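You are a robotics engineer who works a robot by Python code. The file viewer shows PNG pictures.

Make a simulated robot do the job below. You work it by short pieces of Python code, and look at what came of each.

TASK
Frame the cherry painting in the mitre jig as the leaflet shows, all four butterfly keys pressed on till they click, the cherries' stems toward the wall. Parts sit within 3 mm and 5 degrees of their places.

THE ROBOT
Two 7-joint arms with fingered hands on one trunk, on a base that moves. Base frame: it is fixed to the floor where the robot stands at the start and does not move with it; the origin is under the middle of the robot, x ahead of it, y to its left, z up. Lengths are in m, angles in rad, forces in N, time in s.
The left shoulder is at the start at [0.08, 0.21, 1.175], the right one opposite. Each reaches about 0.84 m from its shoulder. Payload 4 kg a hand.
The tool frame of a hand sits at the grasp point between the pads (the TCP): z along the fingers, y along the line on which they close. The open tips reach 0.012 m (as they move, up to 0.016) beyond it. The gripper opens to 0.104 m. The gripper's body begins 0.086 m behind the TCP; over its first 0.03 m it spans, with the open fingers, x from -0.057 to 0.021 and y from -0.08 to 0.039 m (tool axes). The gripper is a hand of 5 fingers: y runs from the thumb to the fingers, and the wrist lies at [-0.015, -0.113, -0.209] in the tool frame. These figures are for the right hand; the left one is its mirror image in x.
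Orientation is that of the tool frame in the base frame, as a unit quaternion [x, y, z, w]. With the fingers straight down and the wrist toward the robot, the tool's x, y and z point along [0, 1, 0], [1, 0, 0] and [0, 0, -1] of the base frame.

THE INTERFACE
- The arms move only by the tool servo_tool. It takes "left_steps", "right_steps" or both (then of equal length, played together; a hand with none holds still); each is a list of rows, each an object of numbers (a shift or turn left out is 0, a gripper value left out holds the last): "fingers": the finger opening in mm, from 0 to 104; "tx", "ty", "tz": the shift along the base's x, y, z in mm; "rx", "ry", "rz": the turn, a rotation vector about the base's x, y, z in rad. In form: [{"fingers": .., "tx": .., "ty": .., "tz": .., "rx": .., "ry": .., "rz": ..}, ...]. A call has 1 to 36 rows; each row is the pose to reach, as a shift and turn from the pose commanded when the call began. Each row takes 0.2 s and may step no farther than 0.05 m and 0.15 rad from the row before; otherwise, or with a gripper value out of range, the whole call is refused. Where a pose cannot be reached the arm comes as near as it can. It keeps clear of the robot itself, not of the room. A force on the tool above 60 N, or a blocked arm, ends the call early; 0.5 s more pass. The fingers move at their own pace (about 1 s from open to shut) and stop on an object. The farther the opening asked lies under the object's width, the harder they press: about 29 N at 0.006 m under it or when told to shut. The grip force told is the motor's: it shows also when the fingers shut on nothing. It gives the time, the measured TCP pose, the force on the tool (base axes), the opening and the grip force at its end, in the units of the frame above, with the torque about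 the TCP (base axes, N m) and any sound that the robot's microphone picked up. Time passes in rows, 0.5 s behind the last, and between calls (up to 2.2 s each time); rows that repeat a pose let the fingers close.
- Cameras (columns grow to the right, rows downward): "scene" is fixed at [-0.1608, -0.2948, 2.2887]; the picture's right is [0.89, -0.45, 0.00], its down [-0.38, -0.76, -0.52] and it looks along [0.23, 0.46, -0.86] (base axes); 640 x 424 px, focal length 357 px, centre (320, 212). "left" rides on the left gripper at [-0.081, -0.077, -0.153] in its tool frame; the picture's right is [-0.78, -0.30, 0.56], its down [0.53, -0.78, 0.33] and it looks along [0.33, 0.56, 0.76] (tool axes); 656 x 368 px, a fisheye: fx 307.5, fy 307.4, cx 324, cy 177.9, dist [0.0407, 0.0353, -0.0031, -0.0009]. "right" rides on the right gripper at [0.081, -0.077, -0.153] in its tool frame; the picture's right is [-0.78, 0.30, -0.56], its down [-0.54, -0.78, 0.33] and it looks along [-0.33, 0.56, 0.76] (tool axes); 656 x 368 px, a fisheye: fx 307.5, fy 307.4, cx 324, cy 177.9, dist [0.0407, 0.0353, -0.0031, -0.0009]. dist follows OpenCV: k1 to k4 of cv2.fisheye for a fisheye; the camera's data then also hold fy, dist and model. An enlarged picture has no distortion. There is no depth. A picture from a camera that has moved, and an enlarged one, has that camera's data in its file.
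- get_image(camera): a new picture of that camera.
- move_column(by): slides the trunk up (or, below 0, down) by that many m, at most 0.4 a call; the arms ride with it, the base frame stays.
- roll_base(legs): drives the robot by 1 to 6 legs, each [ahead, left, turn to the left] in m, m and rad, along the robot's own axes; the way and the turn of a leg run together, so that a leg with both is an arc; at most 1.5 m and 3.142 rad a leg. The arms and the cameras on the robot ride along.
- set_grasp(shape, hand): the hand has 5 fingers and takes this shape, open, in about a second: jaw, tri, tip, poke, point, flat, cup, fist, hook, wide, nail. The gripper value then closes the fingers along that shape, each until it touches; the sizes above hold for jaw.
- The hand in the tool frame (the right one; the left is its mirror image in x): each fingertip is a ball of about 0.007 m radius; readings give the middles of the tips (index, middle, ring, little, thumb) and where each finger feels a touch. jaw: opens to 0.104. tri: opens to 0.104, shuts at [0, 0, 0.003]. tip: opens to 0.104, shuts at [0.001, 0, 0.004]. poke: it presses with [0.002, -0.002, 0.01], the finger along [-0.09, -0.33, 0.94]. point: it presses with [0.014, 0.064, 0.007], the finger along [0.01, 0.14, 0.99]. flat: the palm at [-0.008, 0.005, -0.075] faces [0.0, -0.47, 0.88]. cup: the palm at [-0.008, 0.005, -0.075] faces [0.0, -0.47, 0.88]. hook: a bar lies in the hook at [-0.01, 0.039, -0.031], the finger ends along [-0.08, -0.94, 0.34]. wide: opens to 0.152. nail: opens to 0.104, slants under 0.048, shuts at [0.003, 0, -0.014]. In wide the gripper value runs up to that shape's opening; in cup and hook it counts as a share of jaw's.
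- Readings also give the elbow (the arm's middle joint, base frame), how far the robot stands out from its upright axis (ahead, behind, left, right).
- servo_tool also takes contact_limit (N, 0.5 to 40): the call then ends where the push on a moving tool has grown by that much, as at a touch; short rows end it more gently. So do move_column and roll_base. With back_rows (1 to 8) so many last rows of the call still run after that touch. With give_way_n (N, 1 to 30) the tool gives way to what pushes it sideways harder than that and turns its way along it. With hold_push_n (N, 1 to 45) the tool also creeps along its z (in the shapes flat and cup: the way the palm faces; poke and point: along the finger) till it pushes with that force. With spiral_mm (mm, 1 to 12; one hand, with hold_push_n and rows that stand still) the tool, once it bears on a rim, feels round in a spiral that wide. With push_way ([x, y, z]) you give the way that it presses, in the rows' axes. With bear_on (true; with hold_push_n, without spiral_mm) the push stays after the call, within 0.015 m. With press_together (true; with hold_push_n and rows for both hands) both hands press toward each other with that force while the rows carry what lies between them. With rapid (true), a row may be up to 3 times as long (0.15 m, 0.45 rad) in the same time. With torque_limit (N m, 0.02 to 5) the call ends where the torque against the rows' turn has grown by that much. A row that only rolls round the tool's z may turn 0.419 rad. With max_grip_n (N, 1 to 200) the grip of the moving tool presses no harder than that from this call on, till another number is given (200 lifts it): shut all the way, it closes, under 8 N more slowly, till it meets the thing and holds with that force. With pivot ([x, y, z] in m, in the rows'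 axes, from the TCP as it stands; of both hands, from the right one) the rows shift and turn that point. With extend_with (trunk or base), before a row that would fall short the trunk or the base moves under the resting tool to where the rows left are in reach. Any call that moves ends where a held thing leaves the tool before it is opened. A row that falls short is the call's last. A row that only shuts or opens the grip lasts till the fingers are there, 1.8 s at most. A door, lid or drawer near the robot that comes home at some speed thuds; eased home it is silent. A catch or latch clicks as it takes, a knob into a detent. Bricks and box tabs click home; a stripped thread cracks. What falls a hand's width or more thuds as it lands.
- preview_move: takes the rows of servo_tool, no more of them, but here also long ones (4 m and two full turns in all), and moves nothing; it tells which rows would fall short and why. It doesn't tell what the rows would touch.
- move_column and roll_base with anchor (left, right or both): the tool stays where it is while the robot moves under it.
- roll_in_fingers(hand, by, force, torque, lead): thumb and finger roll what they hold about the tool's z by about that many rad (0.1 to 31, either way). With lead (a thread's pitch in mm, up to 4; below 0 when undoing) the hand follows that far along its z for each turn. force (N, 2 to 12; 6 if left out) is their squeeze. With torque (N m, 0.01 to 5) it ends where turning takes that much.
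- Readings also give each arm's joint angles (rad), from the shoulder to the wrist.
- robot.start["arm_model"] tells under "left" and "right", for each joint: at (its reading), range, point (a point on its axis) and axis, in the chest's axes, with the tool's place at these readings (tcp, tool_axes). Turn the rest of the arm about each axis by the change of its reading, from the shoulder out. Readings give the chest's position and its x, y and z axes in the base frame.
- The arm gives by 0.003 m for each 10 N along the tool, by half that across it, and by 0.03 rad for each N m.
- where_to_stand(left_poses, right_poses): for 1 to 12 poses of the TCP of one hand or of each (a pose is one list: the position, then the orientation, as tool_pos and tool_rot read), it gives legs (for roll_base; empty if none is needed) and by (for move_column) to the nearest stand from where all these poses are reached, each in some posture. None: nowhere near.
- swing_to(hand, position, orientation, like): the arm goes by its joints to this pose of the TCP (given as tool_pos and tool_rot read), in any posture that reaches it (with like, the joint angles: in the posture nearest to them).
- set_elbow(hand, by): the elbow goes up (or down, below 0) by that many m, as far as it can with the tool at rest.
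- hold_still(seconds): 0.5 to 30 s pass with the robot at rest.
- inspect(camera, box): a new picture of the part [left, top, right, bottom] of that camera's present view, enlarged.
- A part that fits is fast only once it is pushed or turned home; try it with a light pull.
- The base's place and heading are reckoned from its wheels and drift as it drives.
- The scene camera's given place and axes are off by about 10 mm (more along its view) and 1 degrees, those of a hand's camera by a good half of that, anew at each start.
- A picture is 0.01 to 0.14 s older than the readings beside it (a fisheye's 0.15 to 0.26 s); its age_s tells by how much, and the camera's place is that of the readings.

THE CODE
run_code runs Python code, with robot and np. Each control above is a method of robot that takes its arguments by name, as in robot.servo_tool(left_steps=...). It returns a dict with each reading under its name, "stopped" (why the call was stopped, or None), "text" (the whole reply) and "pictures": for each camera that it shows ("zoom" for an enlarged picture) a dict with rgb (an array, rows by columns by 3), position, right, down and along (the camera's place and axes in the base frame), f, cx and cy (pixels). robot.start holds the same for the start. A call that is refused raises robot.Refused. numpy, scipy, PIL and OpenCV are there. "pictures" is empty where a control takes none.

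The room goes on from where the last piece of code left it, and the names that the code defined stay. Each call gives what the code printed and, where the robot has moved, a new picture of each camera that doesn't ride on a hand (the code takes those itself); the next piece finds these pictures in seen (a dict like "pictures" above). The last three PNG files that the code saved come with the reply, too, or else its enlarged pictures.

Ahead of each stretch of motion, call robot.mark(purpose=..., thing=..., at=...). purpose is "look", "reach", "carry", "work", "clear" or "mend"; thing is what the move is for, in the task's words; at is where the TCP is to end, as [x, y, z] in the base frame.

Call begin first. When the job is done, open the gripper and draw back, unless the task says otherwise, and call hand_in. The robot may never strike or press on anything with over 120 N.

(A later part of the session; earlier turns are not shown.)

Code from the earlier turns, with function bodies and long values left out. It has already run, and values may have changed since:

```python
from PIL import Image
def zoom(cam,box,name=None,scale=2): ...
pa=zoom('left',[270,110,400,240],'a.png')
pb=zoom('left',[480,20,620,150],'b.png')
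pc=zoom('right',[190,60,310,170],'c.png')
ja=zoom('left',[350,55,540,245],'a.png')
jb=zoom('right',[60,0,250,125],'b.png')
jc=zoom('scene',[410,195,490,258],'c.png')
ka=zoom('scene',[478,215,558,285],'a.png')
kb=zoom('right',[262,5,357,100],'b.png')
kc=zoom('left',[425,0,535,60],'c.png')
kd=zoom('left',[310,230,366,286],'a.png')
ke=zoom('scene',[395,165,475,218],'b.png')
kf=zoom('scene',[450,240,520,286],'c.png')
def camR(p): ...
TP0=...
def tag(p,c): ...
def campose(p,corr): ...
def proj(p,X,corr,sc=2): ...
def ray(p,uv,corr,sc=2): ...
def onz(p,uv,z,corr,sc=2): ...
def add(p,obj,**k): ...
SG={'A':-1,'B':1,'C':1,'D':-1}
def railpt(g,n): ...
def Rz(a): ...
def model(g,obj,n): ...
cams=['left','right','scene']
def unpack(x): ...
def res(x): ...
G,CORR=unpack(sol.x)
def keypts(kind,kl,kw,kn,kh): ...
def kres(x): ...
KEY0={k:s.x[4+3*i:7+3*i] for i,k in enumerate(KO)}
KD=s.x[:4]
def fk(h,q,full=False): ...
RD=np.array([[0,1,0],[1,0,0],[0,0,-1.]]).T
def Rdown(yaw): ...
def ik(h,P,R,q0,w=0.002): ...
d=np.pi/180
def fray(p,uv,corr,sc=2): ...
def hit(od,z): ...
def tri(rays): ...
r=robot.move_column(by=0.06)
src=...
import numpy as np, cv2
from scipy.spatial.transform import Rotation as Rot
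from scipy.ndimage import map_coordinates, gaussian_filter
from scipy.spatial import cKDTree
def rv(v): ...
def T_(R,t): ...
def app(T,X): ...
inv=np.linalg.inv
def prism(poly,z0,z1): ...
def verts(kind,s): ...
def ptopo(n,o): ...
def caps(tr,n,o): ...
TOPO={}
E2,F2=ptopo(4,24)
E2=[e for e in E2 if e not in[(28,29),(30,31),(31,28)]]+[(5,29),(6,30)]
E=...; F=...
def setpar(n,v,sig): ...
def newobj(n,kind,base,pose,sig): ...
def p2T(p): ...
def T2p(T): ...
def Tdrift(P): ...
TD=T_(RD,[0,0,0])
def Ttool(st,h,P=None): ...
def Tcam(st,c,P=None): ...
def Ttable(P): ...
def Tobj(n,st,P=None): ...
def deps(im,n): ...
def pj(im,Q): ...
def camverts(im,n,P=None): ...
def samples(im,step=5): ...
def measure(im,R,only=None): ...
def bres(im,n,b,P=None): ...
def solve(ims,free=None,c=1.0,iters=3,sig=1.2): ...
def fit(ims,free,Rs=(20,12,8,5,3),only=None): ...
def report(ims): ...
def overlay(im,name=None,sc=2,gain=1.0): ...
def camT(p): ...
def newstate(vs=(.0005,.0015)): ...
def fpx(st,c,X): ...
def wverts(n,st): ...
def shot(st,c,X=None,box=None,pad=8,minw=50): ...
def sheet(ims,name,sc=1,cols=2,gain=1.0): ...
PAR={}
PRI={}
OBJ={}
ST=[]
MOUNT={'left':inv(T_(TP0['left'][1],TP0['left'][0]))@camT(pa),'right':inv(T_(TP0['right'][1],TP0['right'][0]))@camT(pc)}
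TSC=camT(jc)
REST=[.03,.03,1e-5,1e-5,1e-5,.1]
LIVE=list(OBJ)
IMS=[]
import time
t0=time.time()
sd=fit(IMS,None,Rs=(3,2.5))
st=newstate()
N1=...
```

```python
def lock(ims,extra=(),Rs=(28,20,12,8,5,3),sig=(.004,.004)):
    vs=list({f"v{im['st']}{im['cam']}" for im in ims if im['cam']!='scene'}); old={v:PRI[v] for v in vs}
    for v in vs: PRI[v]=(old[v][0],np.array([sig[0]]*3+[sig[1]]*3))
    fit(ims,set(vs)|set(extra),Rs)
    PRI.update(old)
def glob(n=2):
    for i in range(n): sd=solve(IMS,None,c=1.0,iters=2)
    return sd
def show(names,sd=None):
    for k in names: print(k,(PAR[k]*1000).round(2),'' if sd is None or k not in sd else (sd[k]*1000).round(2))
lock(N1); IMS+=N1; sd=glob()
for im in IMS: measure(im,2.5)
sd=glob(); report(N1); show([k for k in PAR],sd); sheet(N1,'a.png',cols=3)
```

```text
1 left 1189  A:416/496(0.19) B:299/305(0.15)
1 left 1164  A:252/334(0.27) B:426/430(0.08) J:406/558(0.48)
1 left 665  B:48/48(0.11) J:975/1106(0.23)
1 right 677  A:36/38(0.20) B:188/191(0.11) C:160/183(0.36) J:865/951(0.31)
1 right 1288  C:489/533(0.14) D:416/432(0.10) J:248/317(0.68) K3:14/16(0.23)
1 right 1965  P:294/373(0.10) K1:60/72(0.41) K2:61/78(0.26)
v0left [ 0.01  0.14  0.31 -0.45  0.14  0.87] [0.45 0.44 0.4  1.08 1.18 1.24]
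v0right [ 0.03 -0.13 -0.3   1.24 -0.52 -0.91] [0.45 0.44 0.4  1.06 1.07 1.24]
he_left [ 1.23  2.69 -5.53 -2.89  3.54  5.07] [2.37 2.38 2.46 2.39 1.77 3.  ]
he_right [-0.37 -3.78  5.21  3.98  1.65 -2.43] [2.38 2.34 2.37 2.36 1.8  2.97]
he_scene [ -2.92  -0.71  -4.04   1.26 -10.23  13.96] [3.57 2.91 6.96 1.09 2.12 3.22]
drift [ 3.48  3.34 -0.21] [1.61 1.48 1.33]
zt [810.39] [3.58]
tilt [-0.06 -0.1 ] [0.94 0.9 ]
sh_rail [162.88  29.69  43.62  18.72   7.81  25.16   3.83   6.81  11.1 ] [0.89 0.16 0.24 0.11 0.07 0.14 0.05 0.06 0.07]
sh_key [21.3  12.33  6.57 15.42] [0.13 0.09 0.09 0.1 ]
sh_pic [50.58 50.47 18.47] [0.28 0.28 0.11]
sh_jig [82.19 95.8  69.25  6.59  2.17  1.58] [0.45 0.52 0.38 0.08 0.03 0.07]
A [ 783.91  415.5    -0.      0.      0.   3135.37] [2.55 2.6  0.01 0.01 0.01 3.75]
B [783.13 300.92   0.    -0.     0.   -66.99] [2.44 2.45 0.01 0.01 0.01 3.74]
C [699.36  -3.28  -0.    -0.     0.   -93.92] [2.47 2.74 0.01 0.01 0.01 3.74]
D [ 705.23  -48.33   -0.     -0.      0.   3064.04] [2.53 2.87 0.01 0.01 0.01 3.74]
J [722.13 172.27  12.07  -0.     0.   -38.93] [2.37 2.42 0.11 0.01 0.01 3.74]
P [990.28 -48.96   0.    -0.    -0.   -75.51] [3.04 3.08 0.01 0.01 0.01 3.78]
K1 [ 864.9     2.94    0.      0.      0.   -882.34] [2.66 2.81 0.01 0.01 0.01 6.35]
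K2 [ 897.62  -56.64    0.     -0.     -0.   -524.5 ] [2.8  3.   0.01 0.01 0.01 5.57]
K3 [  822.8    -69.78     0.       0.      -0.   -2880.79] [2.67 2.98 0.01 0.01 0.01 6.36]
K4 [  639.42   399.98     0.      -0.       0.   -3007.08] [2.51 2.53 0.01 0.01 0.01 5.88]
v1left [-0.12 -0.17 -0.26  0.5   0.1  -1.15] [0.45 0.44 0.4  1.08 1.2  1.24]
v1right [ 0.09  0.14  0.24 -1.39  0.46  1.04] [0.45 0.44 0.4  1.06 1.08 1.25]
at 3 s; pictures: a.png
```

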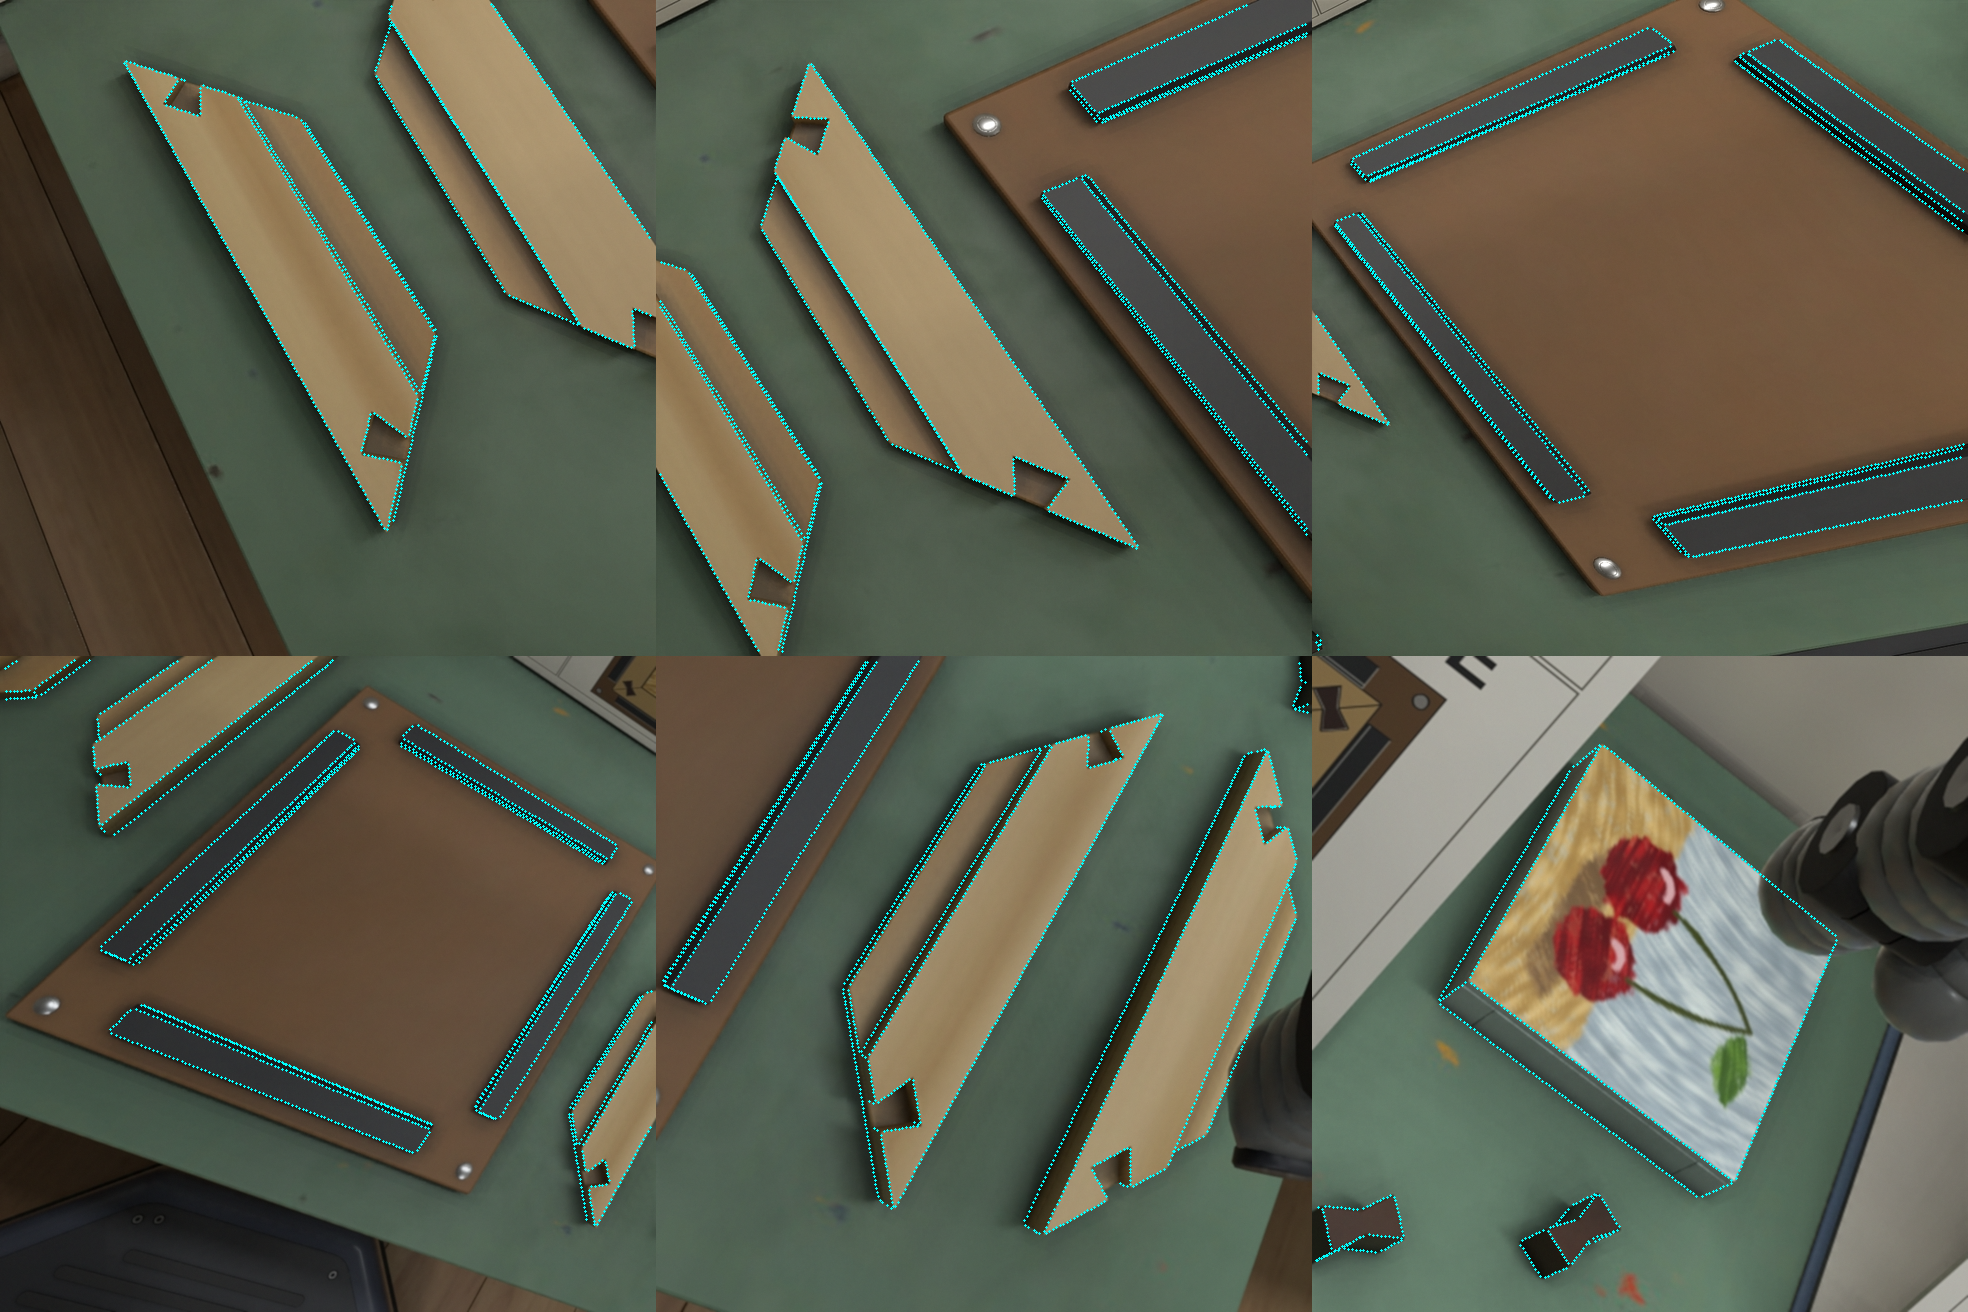

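```python
src2=r'''
from scipy.interpolate import CubicSpline
LAST={}
def note(r):
    LAST.update(r); return r
def cur(h): return T_(Rot.from_quat(LAST[h+'_tool_rot']).as_matrix(),np.array(LAST[h+'_tool_pos']))
def yawof(T): return np.arctan2(T[1,1],T[0,1])
def Tat(p,yaw): return T_(Rdown(yaw),np.array(p,float))
def path(T0,T1,via=(),n=None,fing=None,fspan=(0,1),rspan=(0,1),vmax=.04,wmax=.125):
    """smooth rows from T0 to T1; via = Bezier control points"""
    C=np.array([T0[:3,3],*via,T1[:3,3]],float); s=np.linspace(0,1,200)[:,None,None]; B=np.repeat(C[None],200,0)
    while B.shape[1]>1: B=B[:,:-1]*(1-s)+B[:,1:]*s
    B=B[:,0]; al=np.r_[0,np.cumsum(np.linalg.norm(np.diff(B,axis=0),axis=1))]
    w=Rot.from_matrix(T1[:3,:3]@T0[:3,:3].T).as_rotvec()
    def mk(n):
        t=np.arange(1,n+1)/n; e=.5*t+.5*(3*t**2-2*t**3)
        P=np.c_[[np.interp(e*al[-1],al,B[:,k]) for k in range(3)]].T-T0[:3,3]
        u=np.clip((t-rspan[0])/(rspan[1]-rspan[0]),0,1); u=.6*u+.4*(3*u**2-2*u**3); return t,P,u[:,None]*w
    if n is None:
        for n in range(2,37):
            t,P,W=mk(n)
            if np.linalg.norm(np.diff(np.r_[[[0,0,0]],P],axis=0),axis=1).max()<=vmax and np.linalg.norm(np.diff(np.r_[[[0,0,0]],W],axis=0),axis=1).max()<=wmax: break
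    t,P,W=mk(n); rows=[]
    for i in range(n):
        r=dict(zip('tx ty tz rx ry rz'.split(),map(float,np.r_[P[i]*1000,W[i]])))
        if fing is not None:
            u=np.clip((t[i]-fspan[0])/(fspan[1]-fspan[0]),0,1); r['fingers']=float(fing[0]+(fing[1]-fing[0])*u)
        rows.append(r)
    return rows
def brief(r,hs=('left','right')):
    print('t',r['time_s'],'stopped:',r['stopped'])
    for h in hs:
        T=cur(h); print(' ',h,'pos',T[:3,3],'yaw %.2f'%(yawof(T)/d),'tilt',T[:2,2].round(3),'F',r[h+'_ft_force'],'M',r[h+'_moment'],'grip',r[h+'_grip_width'],r[h+'_finger_force'],'q',r[h+'_joint angles'])
    std=('time_s','left_tool','right_tool','left_ft','right_ft','left_moment','right_moment','left_grip_w','right_grip_w','left_finger_f','right_finger_f','left_shape','right_shape','left_joint','right_joint','left_elbow','right_elbow','trunk','robot x','stands','chest')
    for l in r['text'].split('\n'):
        if not l.startswith(std) and not any(l.startswith(h+'_fingertips') for h in('left','right') if h not in hs): print('  >',l)
def go(**k):
    r=note(robot.servo_tool(**k)); brief(r,[h for h in('left','right') if h+'_steps' in k]); return r
def railgrasp(n,yawnear,dz,h,st=None):
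    T=Tobj(n,st or len(ST)-1); a=np.arctan2(T[1,0],T[0,0])+np.pi/2
    a+=np.round((yawnear-a)/np.pi)*np.pi
    p=app(T,np.array([0,PAR['sh_rail'][1]/2,dz]))+Rdown(a)[:,0]*(.002 if h=='right' else -.002)
    return Tat(p,a)
'''
open('movelib.py','w').write(src2); exec(src2)
robot.mark(purpose='reach',thing='front rail',at=[0.705,-0.063,0.833])
r=note(robot.set_grasp(shape='tri',hand='right')); r=note(robot.set_grasp(shape='tri',hand='left')); brief(r)
TR=railgrasp('D',-94*d,.065,'right'); TL=railgrasp('B',-94*d,.085,'left'); print(TR,TL)
rr=path(cur('right'),TR,fing=(104,42),n=16); rl=path(cur('left'),TL,fing=(104,42),n=16)
print(robot.preview_move(left_steps=rl,right_steps=rr))
```

```text
t 5.1 stopped: None
  left pos [0.8272 0.415  1.1531] yaw -0.49 tilt [-0.004 -0.001] F [-0.4, -0.4, 0.5] M [0.03, -0.02, 0.01] grip 0.1018 0.1 q [0.396, 1.136, -0.284, 1.6, 0.412, -2.016, 0.127]
  right pos [0.7197 0.0596 1.1318] yaw -0.32 tilt [-0.003 -0.003] F [0.4, 0.1, 0.3] M [-0.01, 0.01, 0.01] grip 0.1022 0.0 q [-0.918, 1.103, 0.618, 1.981, -0.899, -2.014, -0.382]
  > left_fingertips: [[-0.0081, 0.0577, 0.0026], [0.0094, 0.0589, 0.0039], [0.0245, -0.0076, -0.0522], [0.0378, -0.0084, -0.0555], [-0.0004, -0.0594, 0.002]]
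  > right_fingertips: [[0.0079, 0.0578, 0.0027], [-0.0084, 0.0593, 0.0039], [-0.0246, -0.0074, -0.0548], [-0.037, -0.008, -0.0627], [0.0004, -0.0601, 0.0019]]
[[ 0.997  -0.0775  0.      0.7061]
 [-0.0775 -0.997   0.     -0.0633]
 [ 0.      0.     -1.      0.8754]
 [ 0.      0.      0.      1.    ]] [[ 0.9978 -0.0669  0.      0.7821]
 [-0.0669 -0.9978  0.      0.3159]
 [ 0.      0.     -1.      0.8954]
 [ 0.      0.      0.      1.    ]]
{'stopped': None, 'text': 'every row is in reach\nleft fingertips at the last pose, as now bent (base frame): [[0.769, 0.258, 0.894], [0.786, 0.255, 0.893], [0.806, 0.32, 0.949], [0.818, 0.322, 0.953], [0.785, 0.374, 0.894]]\nright fingertips at the last pose, as now bent (base frame): [[0.708, -0.122, 0.873], [0.691, -0.122, 0.872], [0.68, -0.055, 0.931], [0.669, -0.053, 0.938], [0.71, -0.004, 0.874]]', 'every row is in reach': '', 'left fingertips at the last pose, as now bent (base frame)': [[0.769, 0.258, 0.894], [0.786, 0.255, 0.893], [0.806, 0.32, 0.949], [0.818, 0.322, 0.953], [0.785, 0.374, 0.894]], 'right fingertips at the last pose, as now bent (base frame)': [[0.708, -0.122, 0.873], [0.691, -0.122, 0.872], [0.68, -0.055, 0.931], [0.669, -0.053, 0.938], [0.71, -0.004, 0.874]], 'pictures': {}}
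at 5 s; pictures: scene
```

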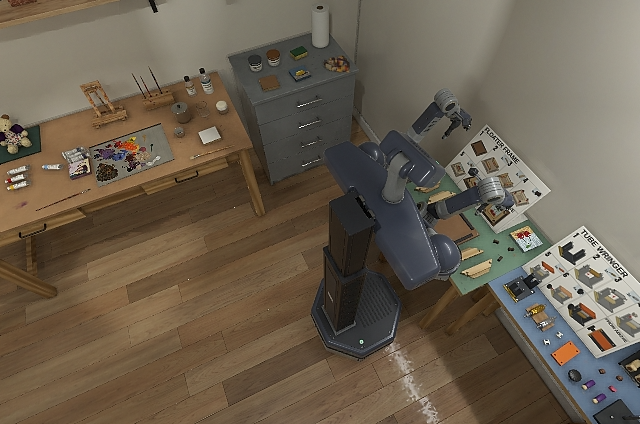

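```python
def railgrasp(n,yawnear,dz,h=None,st=None):
    T=Tobj(n,st or len(ST)-1); a=np.arctan2(T[1,0],T[0,0])+np.pi/2
    a+=np.round((yawnear-a)/np.pi)*np.pi
    return Tat(app(T,np.array([0,PAR['sh_rail'][1]/2,dz])),a)
TR=railgrasp('D',-94*d,.065); TL=railgrasp('B',-94*d,.075)
rr=path(cur('right'),TR,fing=(102,42),n=16); rl=path(cur('left'),TL,fing=(102,42),n=16)
r=go(left_steps=rl,right_steps=rr); print(TR[:3,3],TL[:3,3],r['left_elbow'],r['right_elbow'],r['chest position'])
st=newstate()
Image.fromarray(np.vstack([ST[st]['pic_left']['rgb'],ST[st]['pic_right']['rgb']])).resize((1312,1472),Image.LANCZOS).save('b.png')
N=[shot(st,'left','B'),shot(st,'left','J'),shot(st,'left','A'),shot(st,'right','D'),shot(st,'right','K3',pad=20),shot(st,'right','C')]
N=[i for i in N if i]; sheet(N,'a.png',cols=3)
```

```text
t 9.4 stopped: None
  left pos [0.7852 0.3147 0.8856] yaw -93.90 tilt [-0.002 -0.008] F [0.1, -0.5, 0.4] M [-0.02, -0.02, -0.03] grip 0.042 0.0 q [0.396, 0.738, -0.456, 1.157, 0.983, -1.787, -1.431]
  right pos [ 0.7027 -0.0633  0.8768] yaw -94.47 tilt [-0.004 -0.002] F [-0.7, 0.1, 0.1] M [0.02, 0.01, 0.02] grip 0.0414 0.0 q [-1.108, 0.73, 1.248, 1.58, -1.344, -1.655, 1.316]
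  > left_fingertips: [[-0.0091, 0.0283, 0.0041], [0.0088, 0.0281, 0.0039], [0.0246, -0.0077, -0.0551], [0.0375, -0.0084, -0.0618], [0.0, -0.0296, 0.003]]
  > right_fingertips: [[0.0092, 0.0272, 0.004], [-0.009, 0.0286, 0.004], [-0.0246, -0.0074, -0.0548], [-0.0355, -0.0076, -0.0615], [-0.0003, -0.0291, 0.0032]]
  > left joints allow a turn about the tool's z of: [1.745, -4.712]
  > right joints allow a turn about the tool's z of: [1.92, -2.793]
[ 0.7041 -0.0631  0.8754] [0.7841 0.3157 0.8854] [0.519, 0.4478, 1.002] [0.4179, 0.1282, 1.0086] [0.2702, 0.1584, 1.2352]
at 9 s; pictures: scene, b.png, a.png
```

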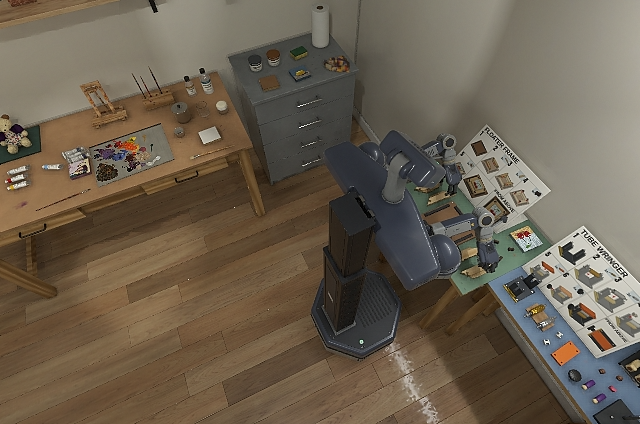

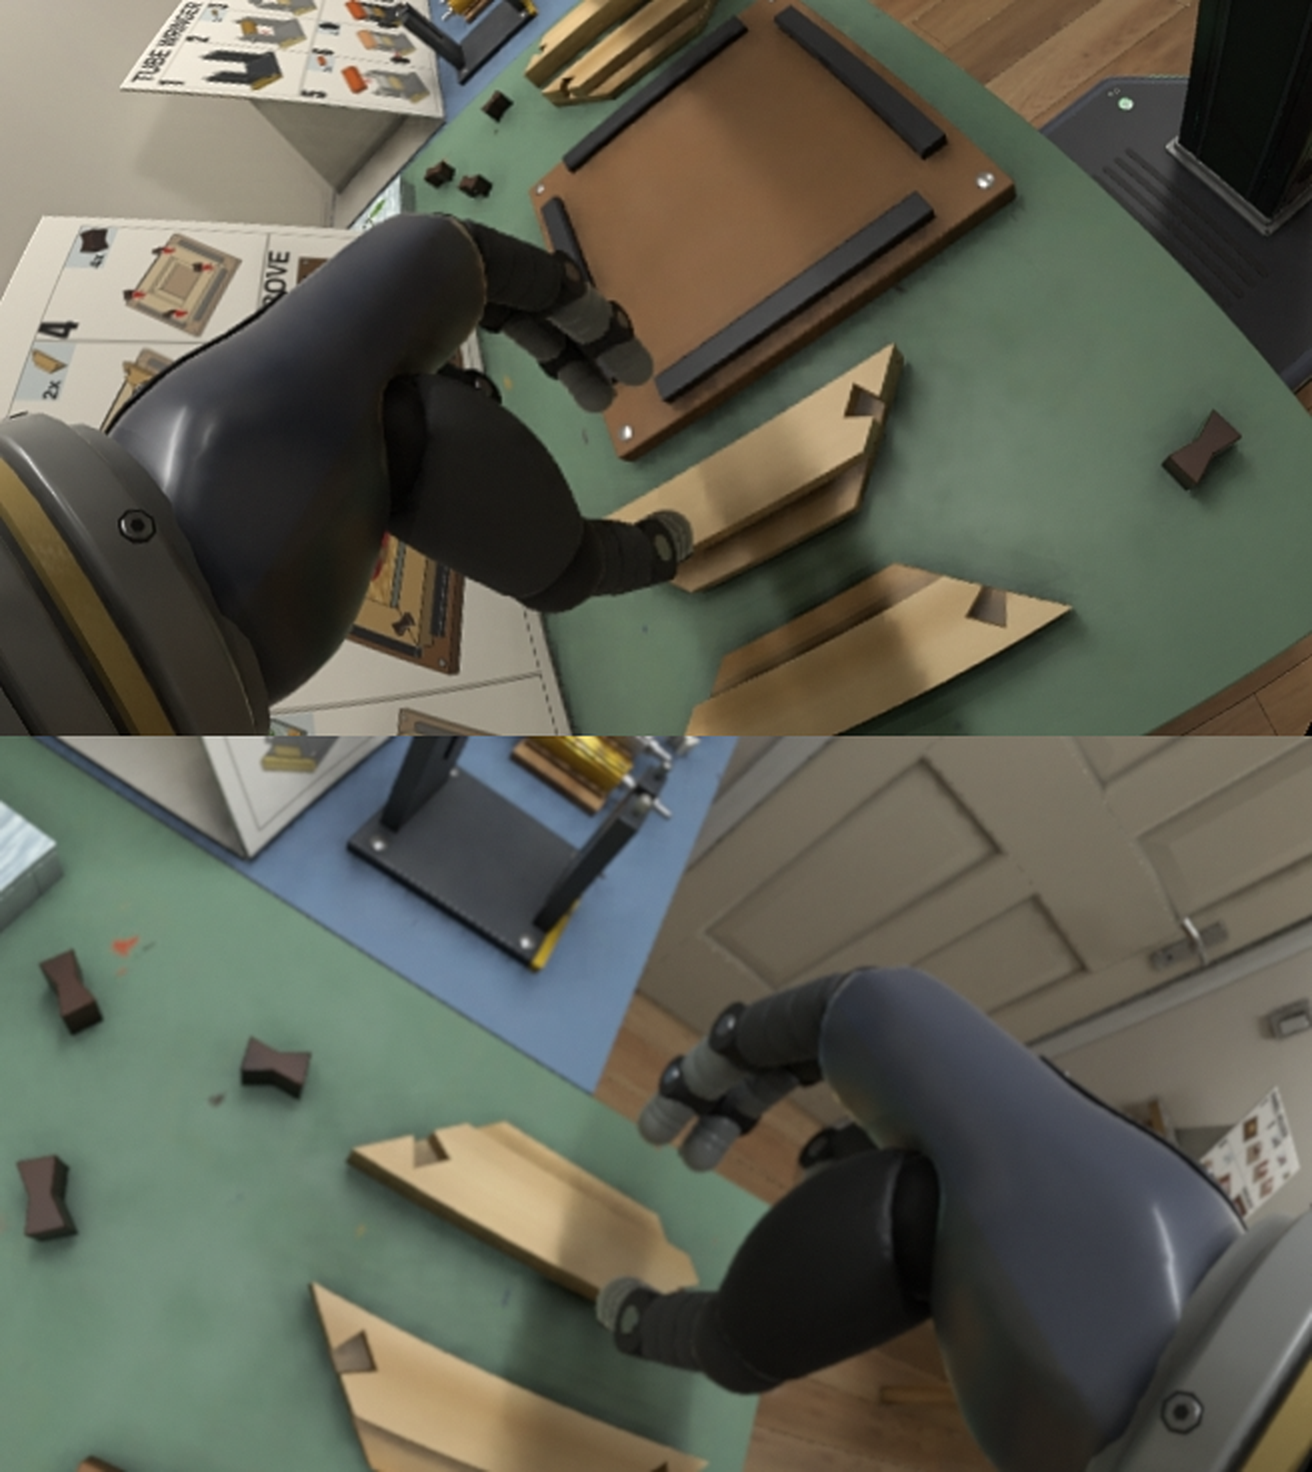

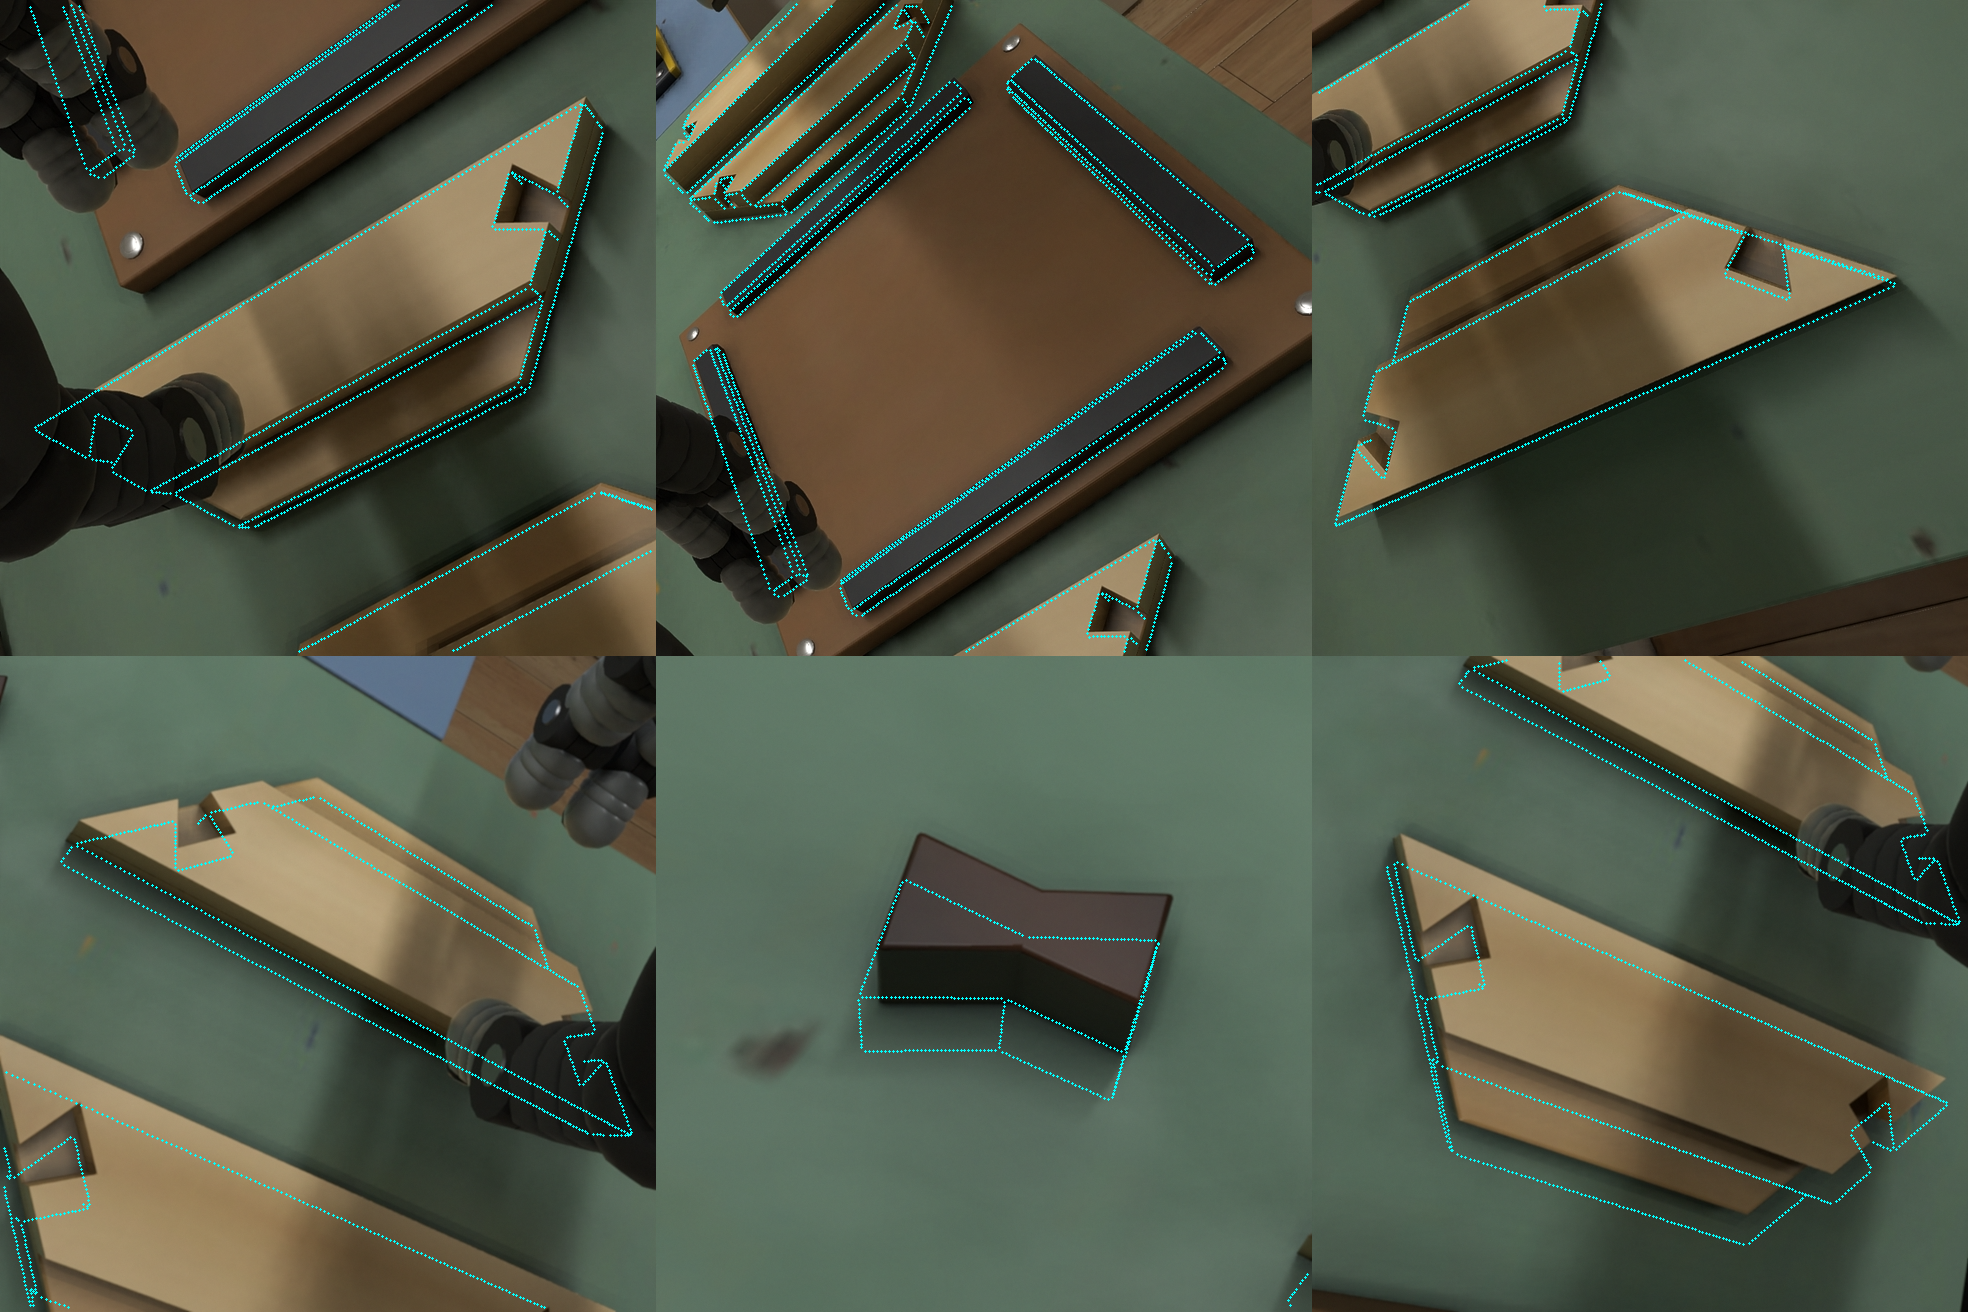

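```python
wr=shot(st,'right',box=[0,70,360,368]); k4=shot(st,'left','K4',pad=15); k12=shot(st,'right',box=[0,90,170,260])
PAR[f'v{st}right'][:3]=[0,.007,0]
lock([wr],Rs=(16,12,8,5,3)); N+=[wr,k4,k12]; lock(N,Rs=(8,5,3)); IMS+=N; sd=glob()
for im in N: measure(im,2.5)
sd=glob(); report(N); show([k for k in PAR],sd); sheet(N,'a.png',cols=3)
```

```text
2 left 995  A:141/141(0.17) B:511/645(0.25) J:256/400(0.30)
2 left 774  B:109/116(0.16) C:294/323(0.11) D:152/159(0.11) J:926/1101(0.20)
2 left 688  A:420/442(0.18) B:260/303(0.14)
2 right 854  C:243/282(0.17) D:373/509(0.08)
2 right 1858  K3:157/265(0.58)
2 right 749  C:418/479(0.15) D:239/356(0.10)
2 right 347  C:183/217(0.17) D:140/196(0.15) J:158/161(0.21) P:94/104(0.25) K1:68/78(0.24) K2:50/64(0.27) K3:38/47(0.28)
2 left 1288  K4:165/243(0.50)
2 right 646  C:31/48(0.12) P:54/60(0.28) K1:106/150(0.31) K2:100/126(0.39) K3:69/88(0.26)
v0left [-0.19 -0.02  0.41 -0.58 -0.69  0.31] [0.44 0.43 0.32 0.95 1.   1.16]
v0right [ 0.23  0.03 -0.35  1.16  0.11 -0.74] [0.44 0.43 0.33 0.94 0.94 1.16]
he_left [ 2.13  2.97 -6.24 -4.12  3.55  4.73] [1.4  0.94 1.86 1.27 1.07 1.4 ]
he_right [ 0.75 -0.83  5.03  4.6   1.77 -2.17] [1.39 0.91 1.86 1.23 1.08 1.4 ]
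he_scene [ -5.92   0.73 -13.4    1.14 -10.37  13.75] [1.72 2.04 2.61 0.87 1.14 1.46]
drift [1.65 1.87 0.39] [0.64 0.74 1.17]
zt [807.39] [2.45]
tilt [0.04 0.26] [0.66 0.64]
sh_rail [163.94  29.88  43.92  18.87   7.97  25.31   3.88   6.89  11.19] [0.2  0.04 0.05 0.04 0.04 0.04 0.03 0.03 0.03]
sh_key [21.45 12.44  6.66 15.64] [0.04 0.03 0.04 0.05]
sh_pic [50.93 50.82 18.68] [0.07 0.07 0.05]
sh_jig [82.77 96.45 69.75  6.76  2.17  1.63] [0.1  0.11 0.09 0.05 0.02 0.05]
A [ 782.65  415.15   -0.      0.      0.   3136.48] [0.52 0.47 0.01 0.01 0.01 1.48]
B [782.01 299.82  -0.     0.     0.   -66.  ] [0.43 0.41 0.01 0.01 0.01 1.48]
C [697.92  -6.52  -0.    -0.    -0.   -93.18] [0.48 0.44 0.01 0.01 0.01 1.47]
D [ 703.89  -51.87    0.     -0.      0.   3065.06] [0.52 0.48 0.01 0.01 0.01 1.48]
J [720.73 170.25  12.03  -0.     0.   -37.95] [0.39 0.38 0.05 0.01 0.01 1.47]
P [990.93 -52.27   0.    -0.    -0.   -74.68] [0.63 0.64 0.01 0.01 0.01 1.58]
K1 [ 864.59   -0.14    0.      0.      0.   -878.24] [0.51 0.5  0.01 0.01 0.01 3.03]
K2 [ 897.61  -60.09    0.     -0.     -0.   -526.35] [0.58 0.56 0.01 0.01 0.01 3.05]
K3 [  822.32   -73.35    -0.       0.       0.   -2878.8 ] [0.56 0.52 0.01 0.01 0.01 2.24]
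K4 [  637.08   399.31     0.       0.       0.   -3003.83] [0.5  0.46 0.01 0.01 0.01 2.22]
v1left [-0.23 -0.24  0.01  0.03  0.1  -1.1 ] [0.44 0.43 0.34 0.97 1.12 0.95]
v1right [ 0.21  0.15  0.62 -1.41  0.94  1.86] [0.44 0.43 0.33 0.95 0.96 0.95]
v2left [ 0.2  -0.3  -0.36  0.82 -0.69  0.58] [0.48 0.47 0.35 1.08 1.09 0.95]
v2right [-0.19  0.38 -0.33 -1.23 -0.1  -0.92] [0.48 0.47 0.34 1.09 1.09 0.95]
at 9 s; pictures: a.png
```

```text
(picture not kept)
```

```python
def tipsheet(st,h,name,gain=1.8):
    T=Ttool(st,h); tp=np.array(LAST[h+'_fingertips'])[[0,1,4]]; X=app(T,tp)
    im=shot(st,h,X,pad=25); I=cv2.resize(np.clip(im['rgb']*gain,0,255).astype(np.uint8),None,fx=2,fy=2,interpolation=cv2.INTER_CUBIC)
    Q=app(inv(Tcam(st,h)),X)
    for q in Q:
        a=np.cross(q,[0,1,0]); a/=np.linalg.norm(a); b=np.cross(q,a); b/=np.linalg.norm(b)
        for u in pj(im,np.array([q+.007*(np.cos(t)*a+np.sin(t)*b) for t in np.linspace(0,6.28,50)]+[q]))*2: cv2.circle(I,(int(u[0]),int(u[1])),2,(255,255,0),-1)
    Image.fromarray(I).save(name); return im
i1=tipsheet(st,'right','a.png'); i2=tipsheet(st,'left','b.png'); print(i1['f'],i2['f'])
```

```text
1383.9 1440.9
at 9 s; pictures: a.png, b.png
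```

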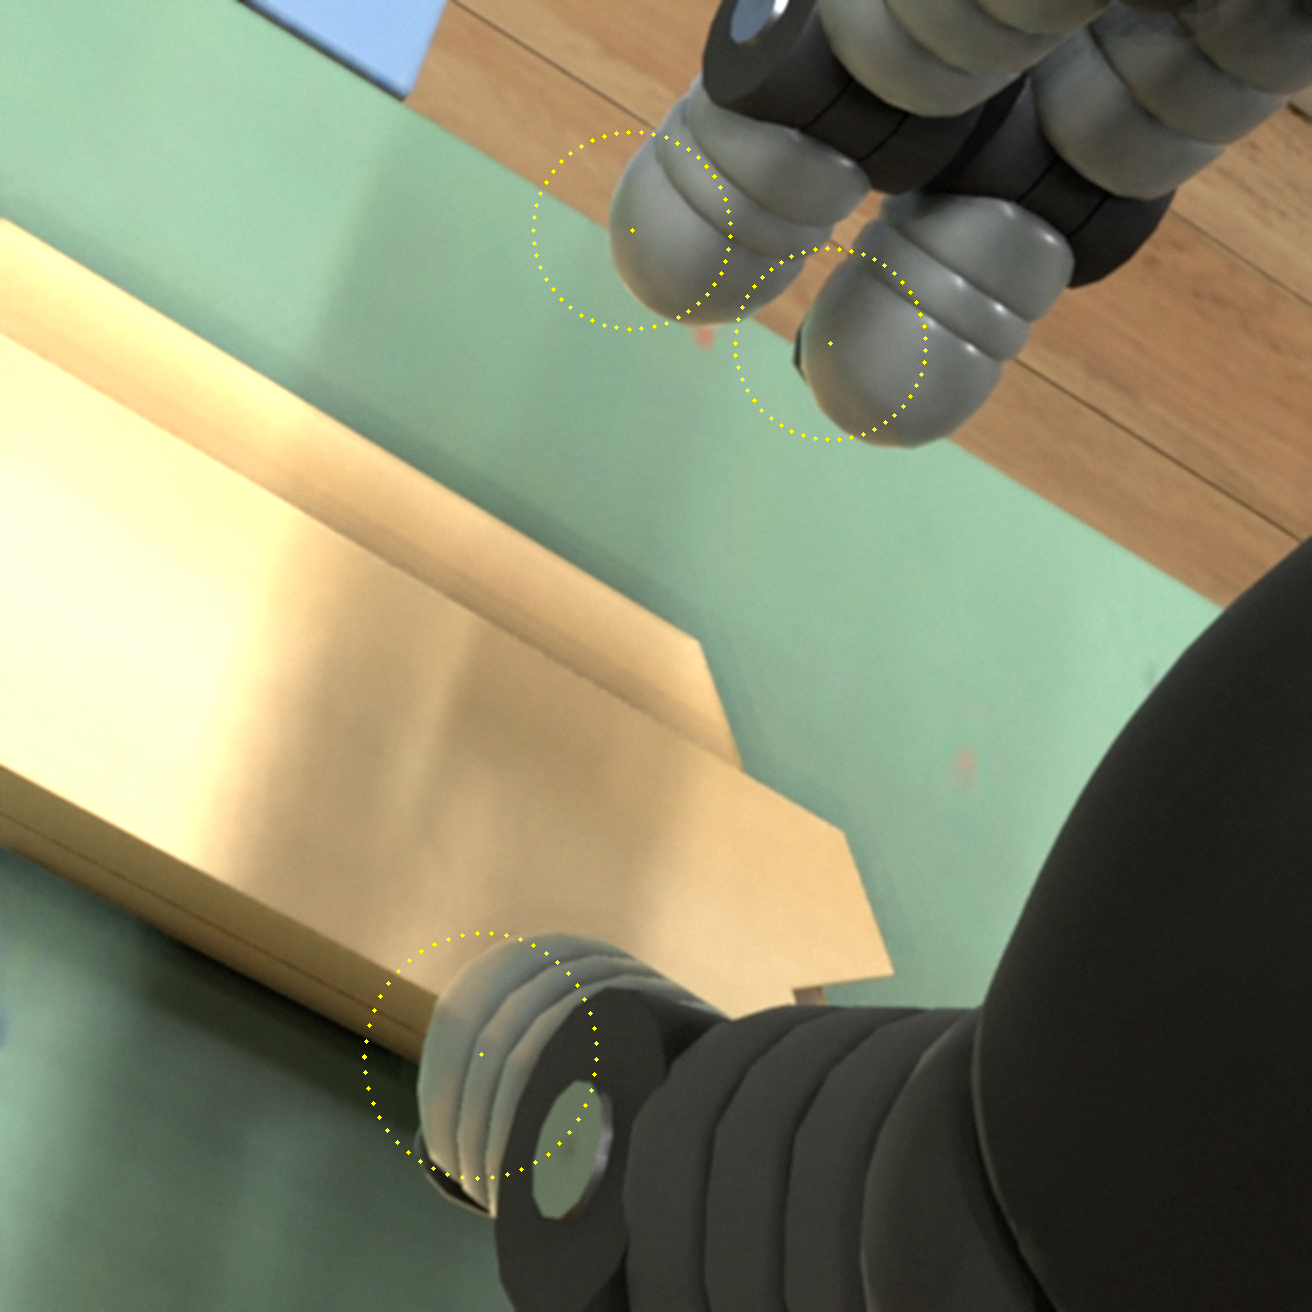

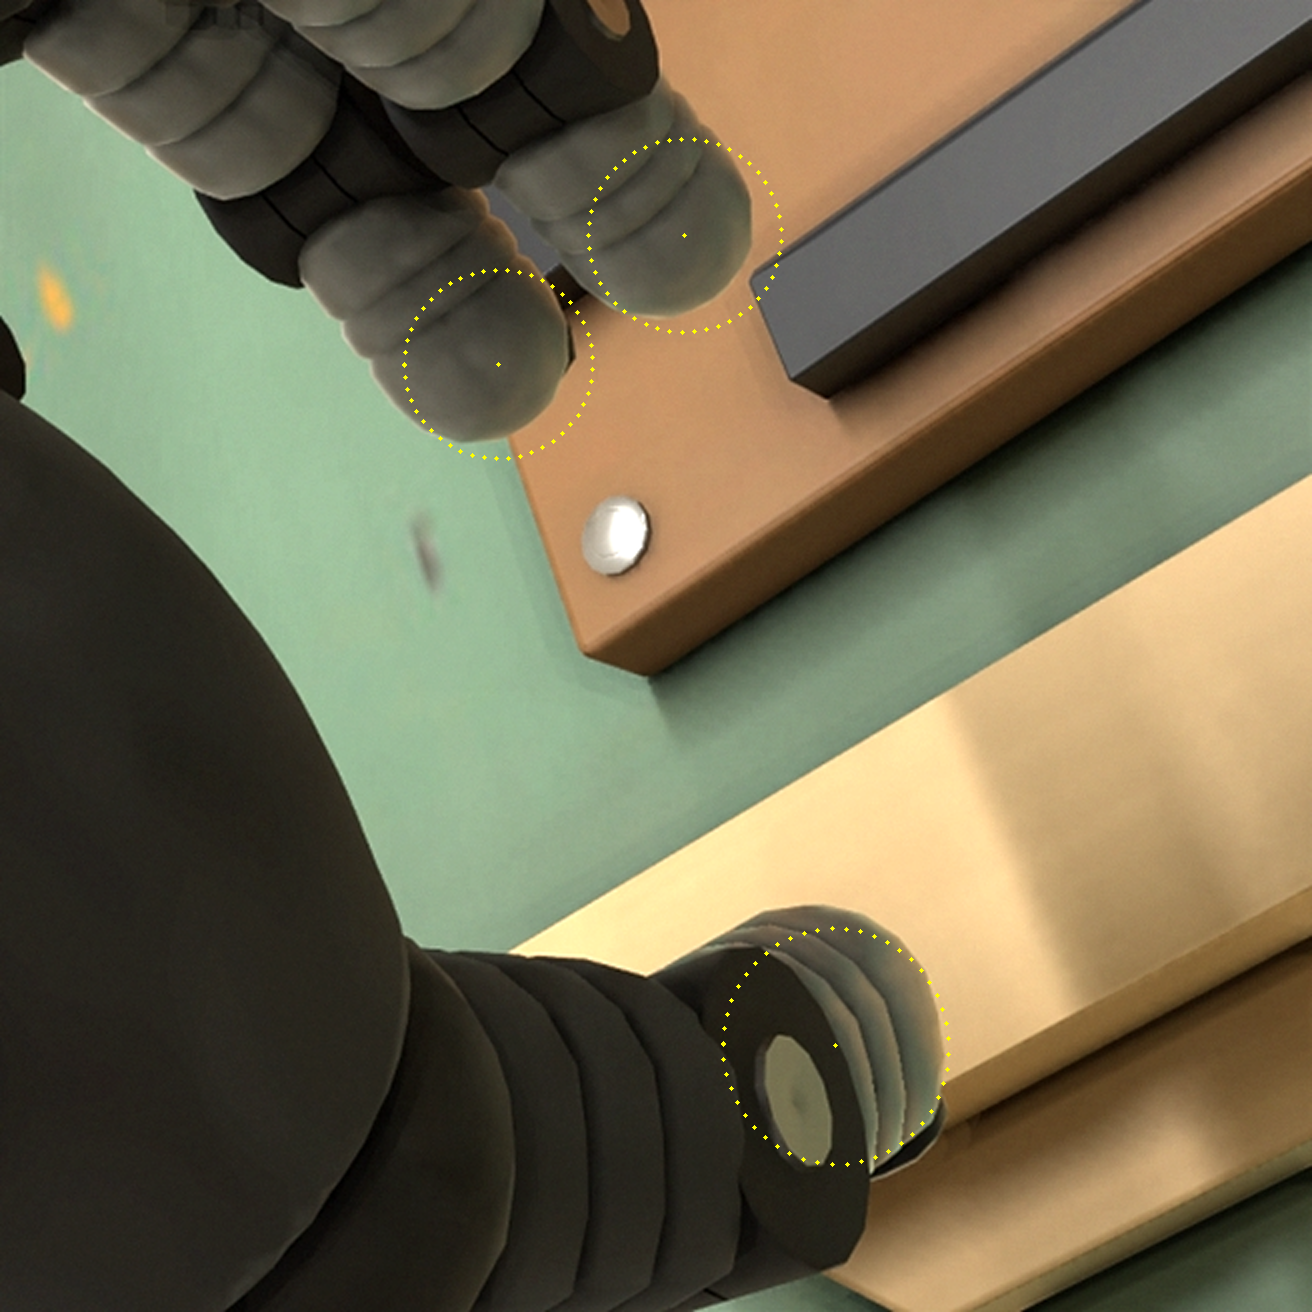

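```python
src=open('fitlib.py').read()
src=src.replace("        dx=-np.linalg.solve(Hh,g)","""        for D0,fn in EXTRA:
            D=[x for x in D0 if x in off]
            if not D: continue
            r=fn(); J=[];idx=[]
            for x in D:
                for k in range(len(PAR[x])):
                    PAR[x][k]+=1e-6; J.append((fn()-r)/1e-6); PAR[x][k]-=1e-6; idx.append(off[x]+k)
            J=np.array(J).T; Hh[np.ix_(idx,idx)]+=J.T@J; g[idx]+=J.T@r
        dx=-np.linalg.solve(Hh,g)""")
open('fitlib.py','w').write(src); EXTRA=[]; exec(src)
setpar('tipoff',[0,0,0],[.0003,.0007,.0007])
def tipcon(im,h,tips,uvs,sig):
    tips=np.array(tips); uvs=np.array(uvs,float)
    def fn():
        X=tips+PAR['tipoff']*([1,1,1] if h=='right' else [-1,1,1])
        Q=app(inv(Tcam(im['st'],h))@Ttool(im['st'],h),X); return ((pj(im,Q)*2-uvs)/np.array(sig)[:,None]).ravel()
    EXTRA.append((['he_'+h],fn))
tipcon(i1,'right',np.array(LAST['right_fingertips'])[[0,1,4]],[(707,227),(898,351),(540,1054)],[9,9,20])
tipcon(i2,'left',np.array(LAST['left_fingertips'])[[0,1,4]],[(656,221),(475,347),(828,1021)],[9,9,20])
sd=glob(3); show(['he_left','he_right','he_scene','zt','drift','J','D','B']+[k for k in PAR if k[0]=='v'],sd); print([f() for _,f in EXTRA])
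```

```text
he_left [ 4.21  4.74 -2.38 -4.39  3.14  3.9 ] [0.39 0.4  0.64 1.24 1.04 1.28]
he_right [-2.91  0.08  8.59  5.26  1.5  -2.98] [0.39 0.36 0.61 1.17 1.07 1.31]
he_scene [ -6.07   2.57  -8.93   1.   -10.52  12.98] [1.67 1.63 1.66 0.86 1.1  1.32]
zt [802.51] [0.77]
drift [2.07 0.91 0.67] [0.61 0.68 1.16]
J [721.37 170.49  12.03  -0.    -0.   -36.92] [0.34 0.35 0.05 0.01 0.01 1.35]
D [ 704.77  -51.67    0.     -0.      0.   3066.08] [0.43 0.46 0.01 0.01 0.01 1.36]
B [782.52 300.12  -0.     0.     0.   -64.94] [0.41 0.36 0.01 0.01 0.01 1.36]
v0left [-0.23  0.29  0.18 -0.67 -0.65  0.17] [0.44 0.42 0.31 0.95 0.99 1.16]
v0right [ 0.28 -0.28 -0.17  1.03 -0.02 -1.08] [0.44 0.42 0.32 0.94 0.94 1.16]
v1left [-0.14 -0.5  -0.16 -0.09 -0.12 -0.97] [0.42 0.42 0.33 0.97 1.11 0.95]
v1right [ 0.6  -0.73  0.83 -1.7   0.79  1.84] [0.41 0.37 0.32 0.95 0.96 0.95]
v2left [ 0.01  0.23 -0.56  0.98 -0.94  0.72] [0.4  0.43 0.34 1.06 1.09 0.94]
v2right [-0.49  0.98 -0.12 -1.2  -0.38 -0.95] [0.47 0.41 0.33 1.09 1.08 0.95]
[array([-2.4634, -0.574 , -1.4845, -1.4566, -0.0567,  0.3883]), array([ 0.009 , -1.0545, -0.8444, -0.4381, -1.174 ,  0.7123])]
at 9 s; pictures: none, as the robot has not moved
```

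```python
def descend(T0,T1,slow=.005,fine=.001,fingers=None,pre=None):
    """rows: all sideways correction early, then straight down; the last `slow` m in short rows"""
    Tm=T1.copy(); Tm[2,3]+=slow
    via=[np.r_[Tm[:2,3],T0[2,3]*.7+Tm[2,3]*.3],np.r_[Tm[:2,3],T0[2,3]*.4+Tm[2,3]*.6]]
    n=max(2,int(np.ceil((T0[2,3]-Tm[2,3])/.009)))
    rows=path(T0,Tm,via=via,n=n,rspan=(0,.6))
    k=int(round(slow/fine))
    for i in range(k):
        q=dict(rows[n-1]); q['tz']-=(i+1)*slow/k*1000; rows.append(q)
    if fingers is not None: rows[0]['fingers']=fingers
    return rows
T1=railgrasp('D',-94*d,.016); robot.mark(purpose='reach',thing='front rail',at=list(map(float,T1[:3,3]+[0,0,.004])))
rows=descend(Ttool(st,'right'),T1,slow=.008,fine=.001,fingers=38)
r=go(right_steps=rows,contact_limit=2.5); print(T1[:3,3])
```

```text
t 12.1 stopped: stopped in row 7 (right hand): the force on the tool changed by as much as was asked; the commanded pose now lies on the row's line, as far along as the tool got
  right pos [ 0.7038 -0.0663  0.832 ] yaw -94.59 tilt [ 0.006 -0.004] F [0.4, 0.0, 1.4] M [0.01, 0.02, -0.01] grip 0.0375 0.0 q [-1.134, 0.663, 1.314, 1.503, -1.283, -1.573, 1.417]
  > right_fingertips: [[0.0079, 0.0261, 0.0032], [-0.0089, 0.0268, 0.0041], [-0.0246, -0.0074, -0.0548], [-0.0355, -0.0076, -0.0615], [0.0002, -0.0263, 0.0031]]
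  > right_touch: [-, -, -, -, [0.0028, -0.0299, 0.0118]]
  > right joints allow a turn about the tool's z of: [1.92, -2.793]
  > stopped in row 7 (right hand): the force on the tool changed by as much as was asked; the commanded pose now lies on the row's line, as far along as the tool got
[ 0.7036 -0.0666  0.8185]
at 12 s; pictures: scene
```

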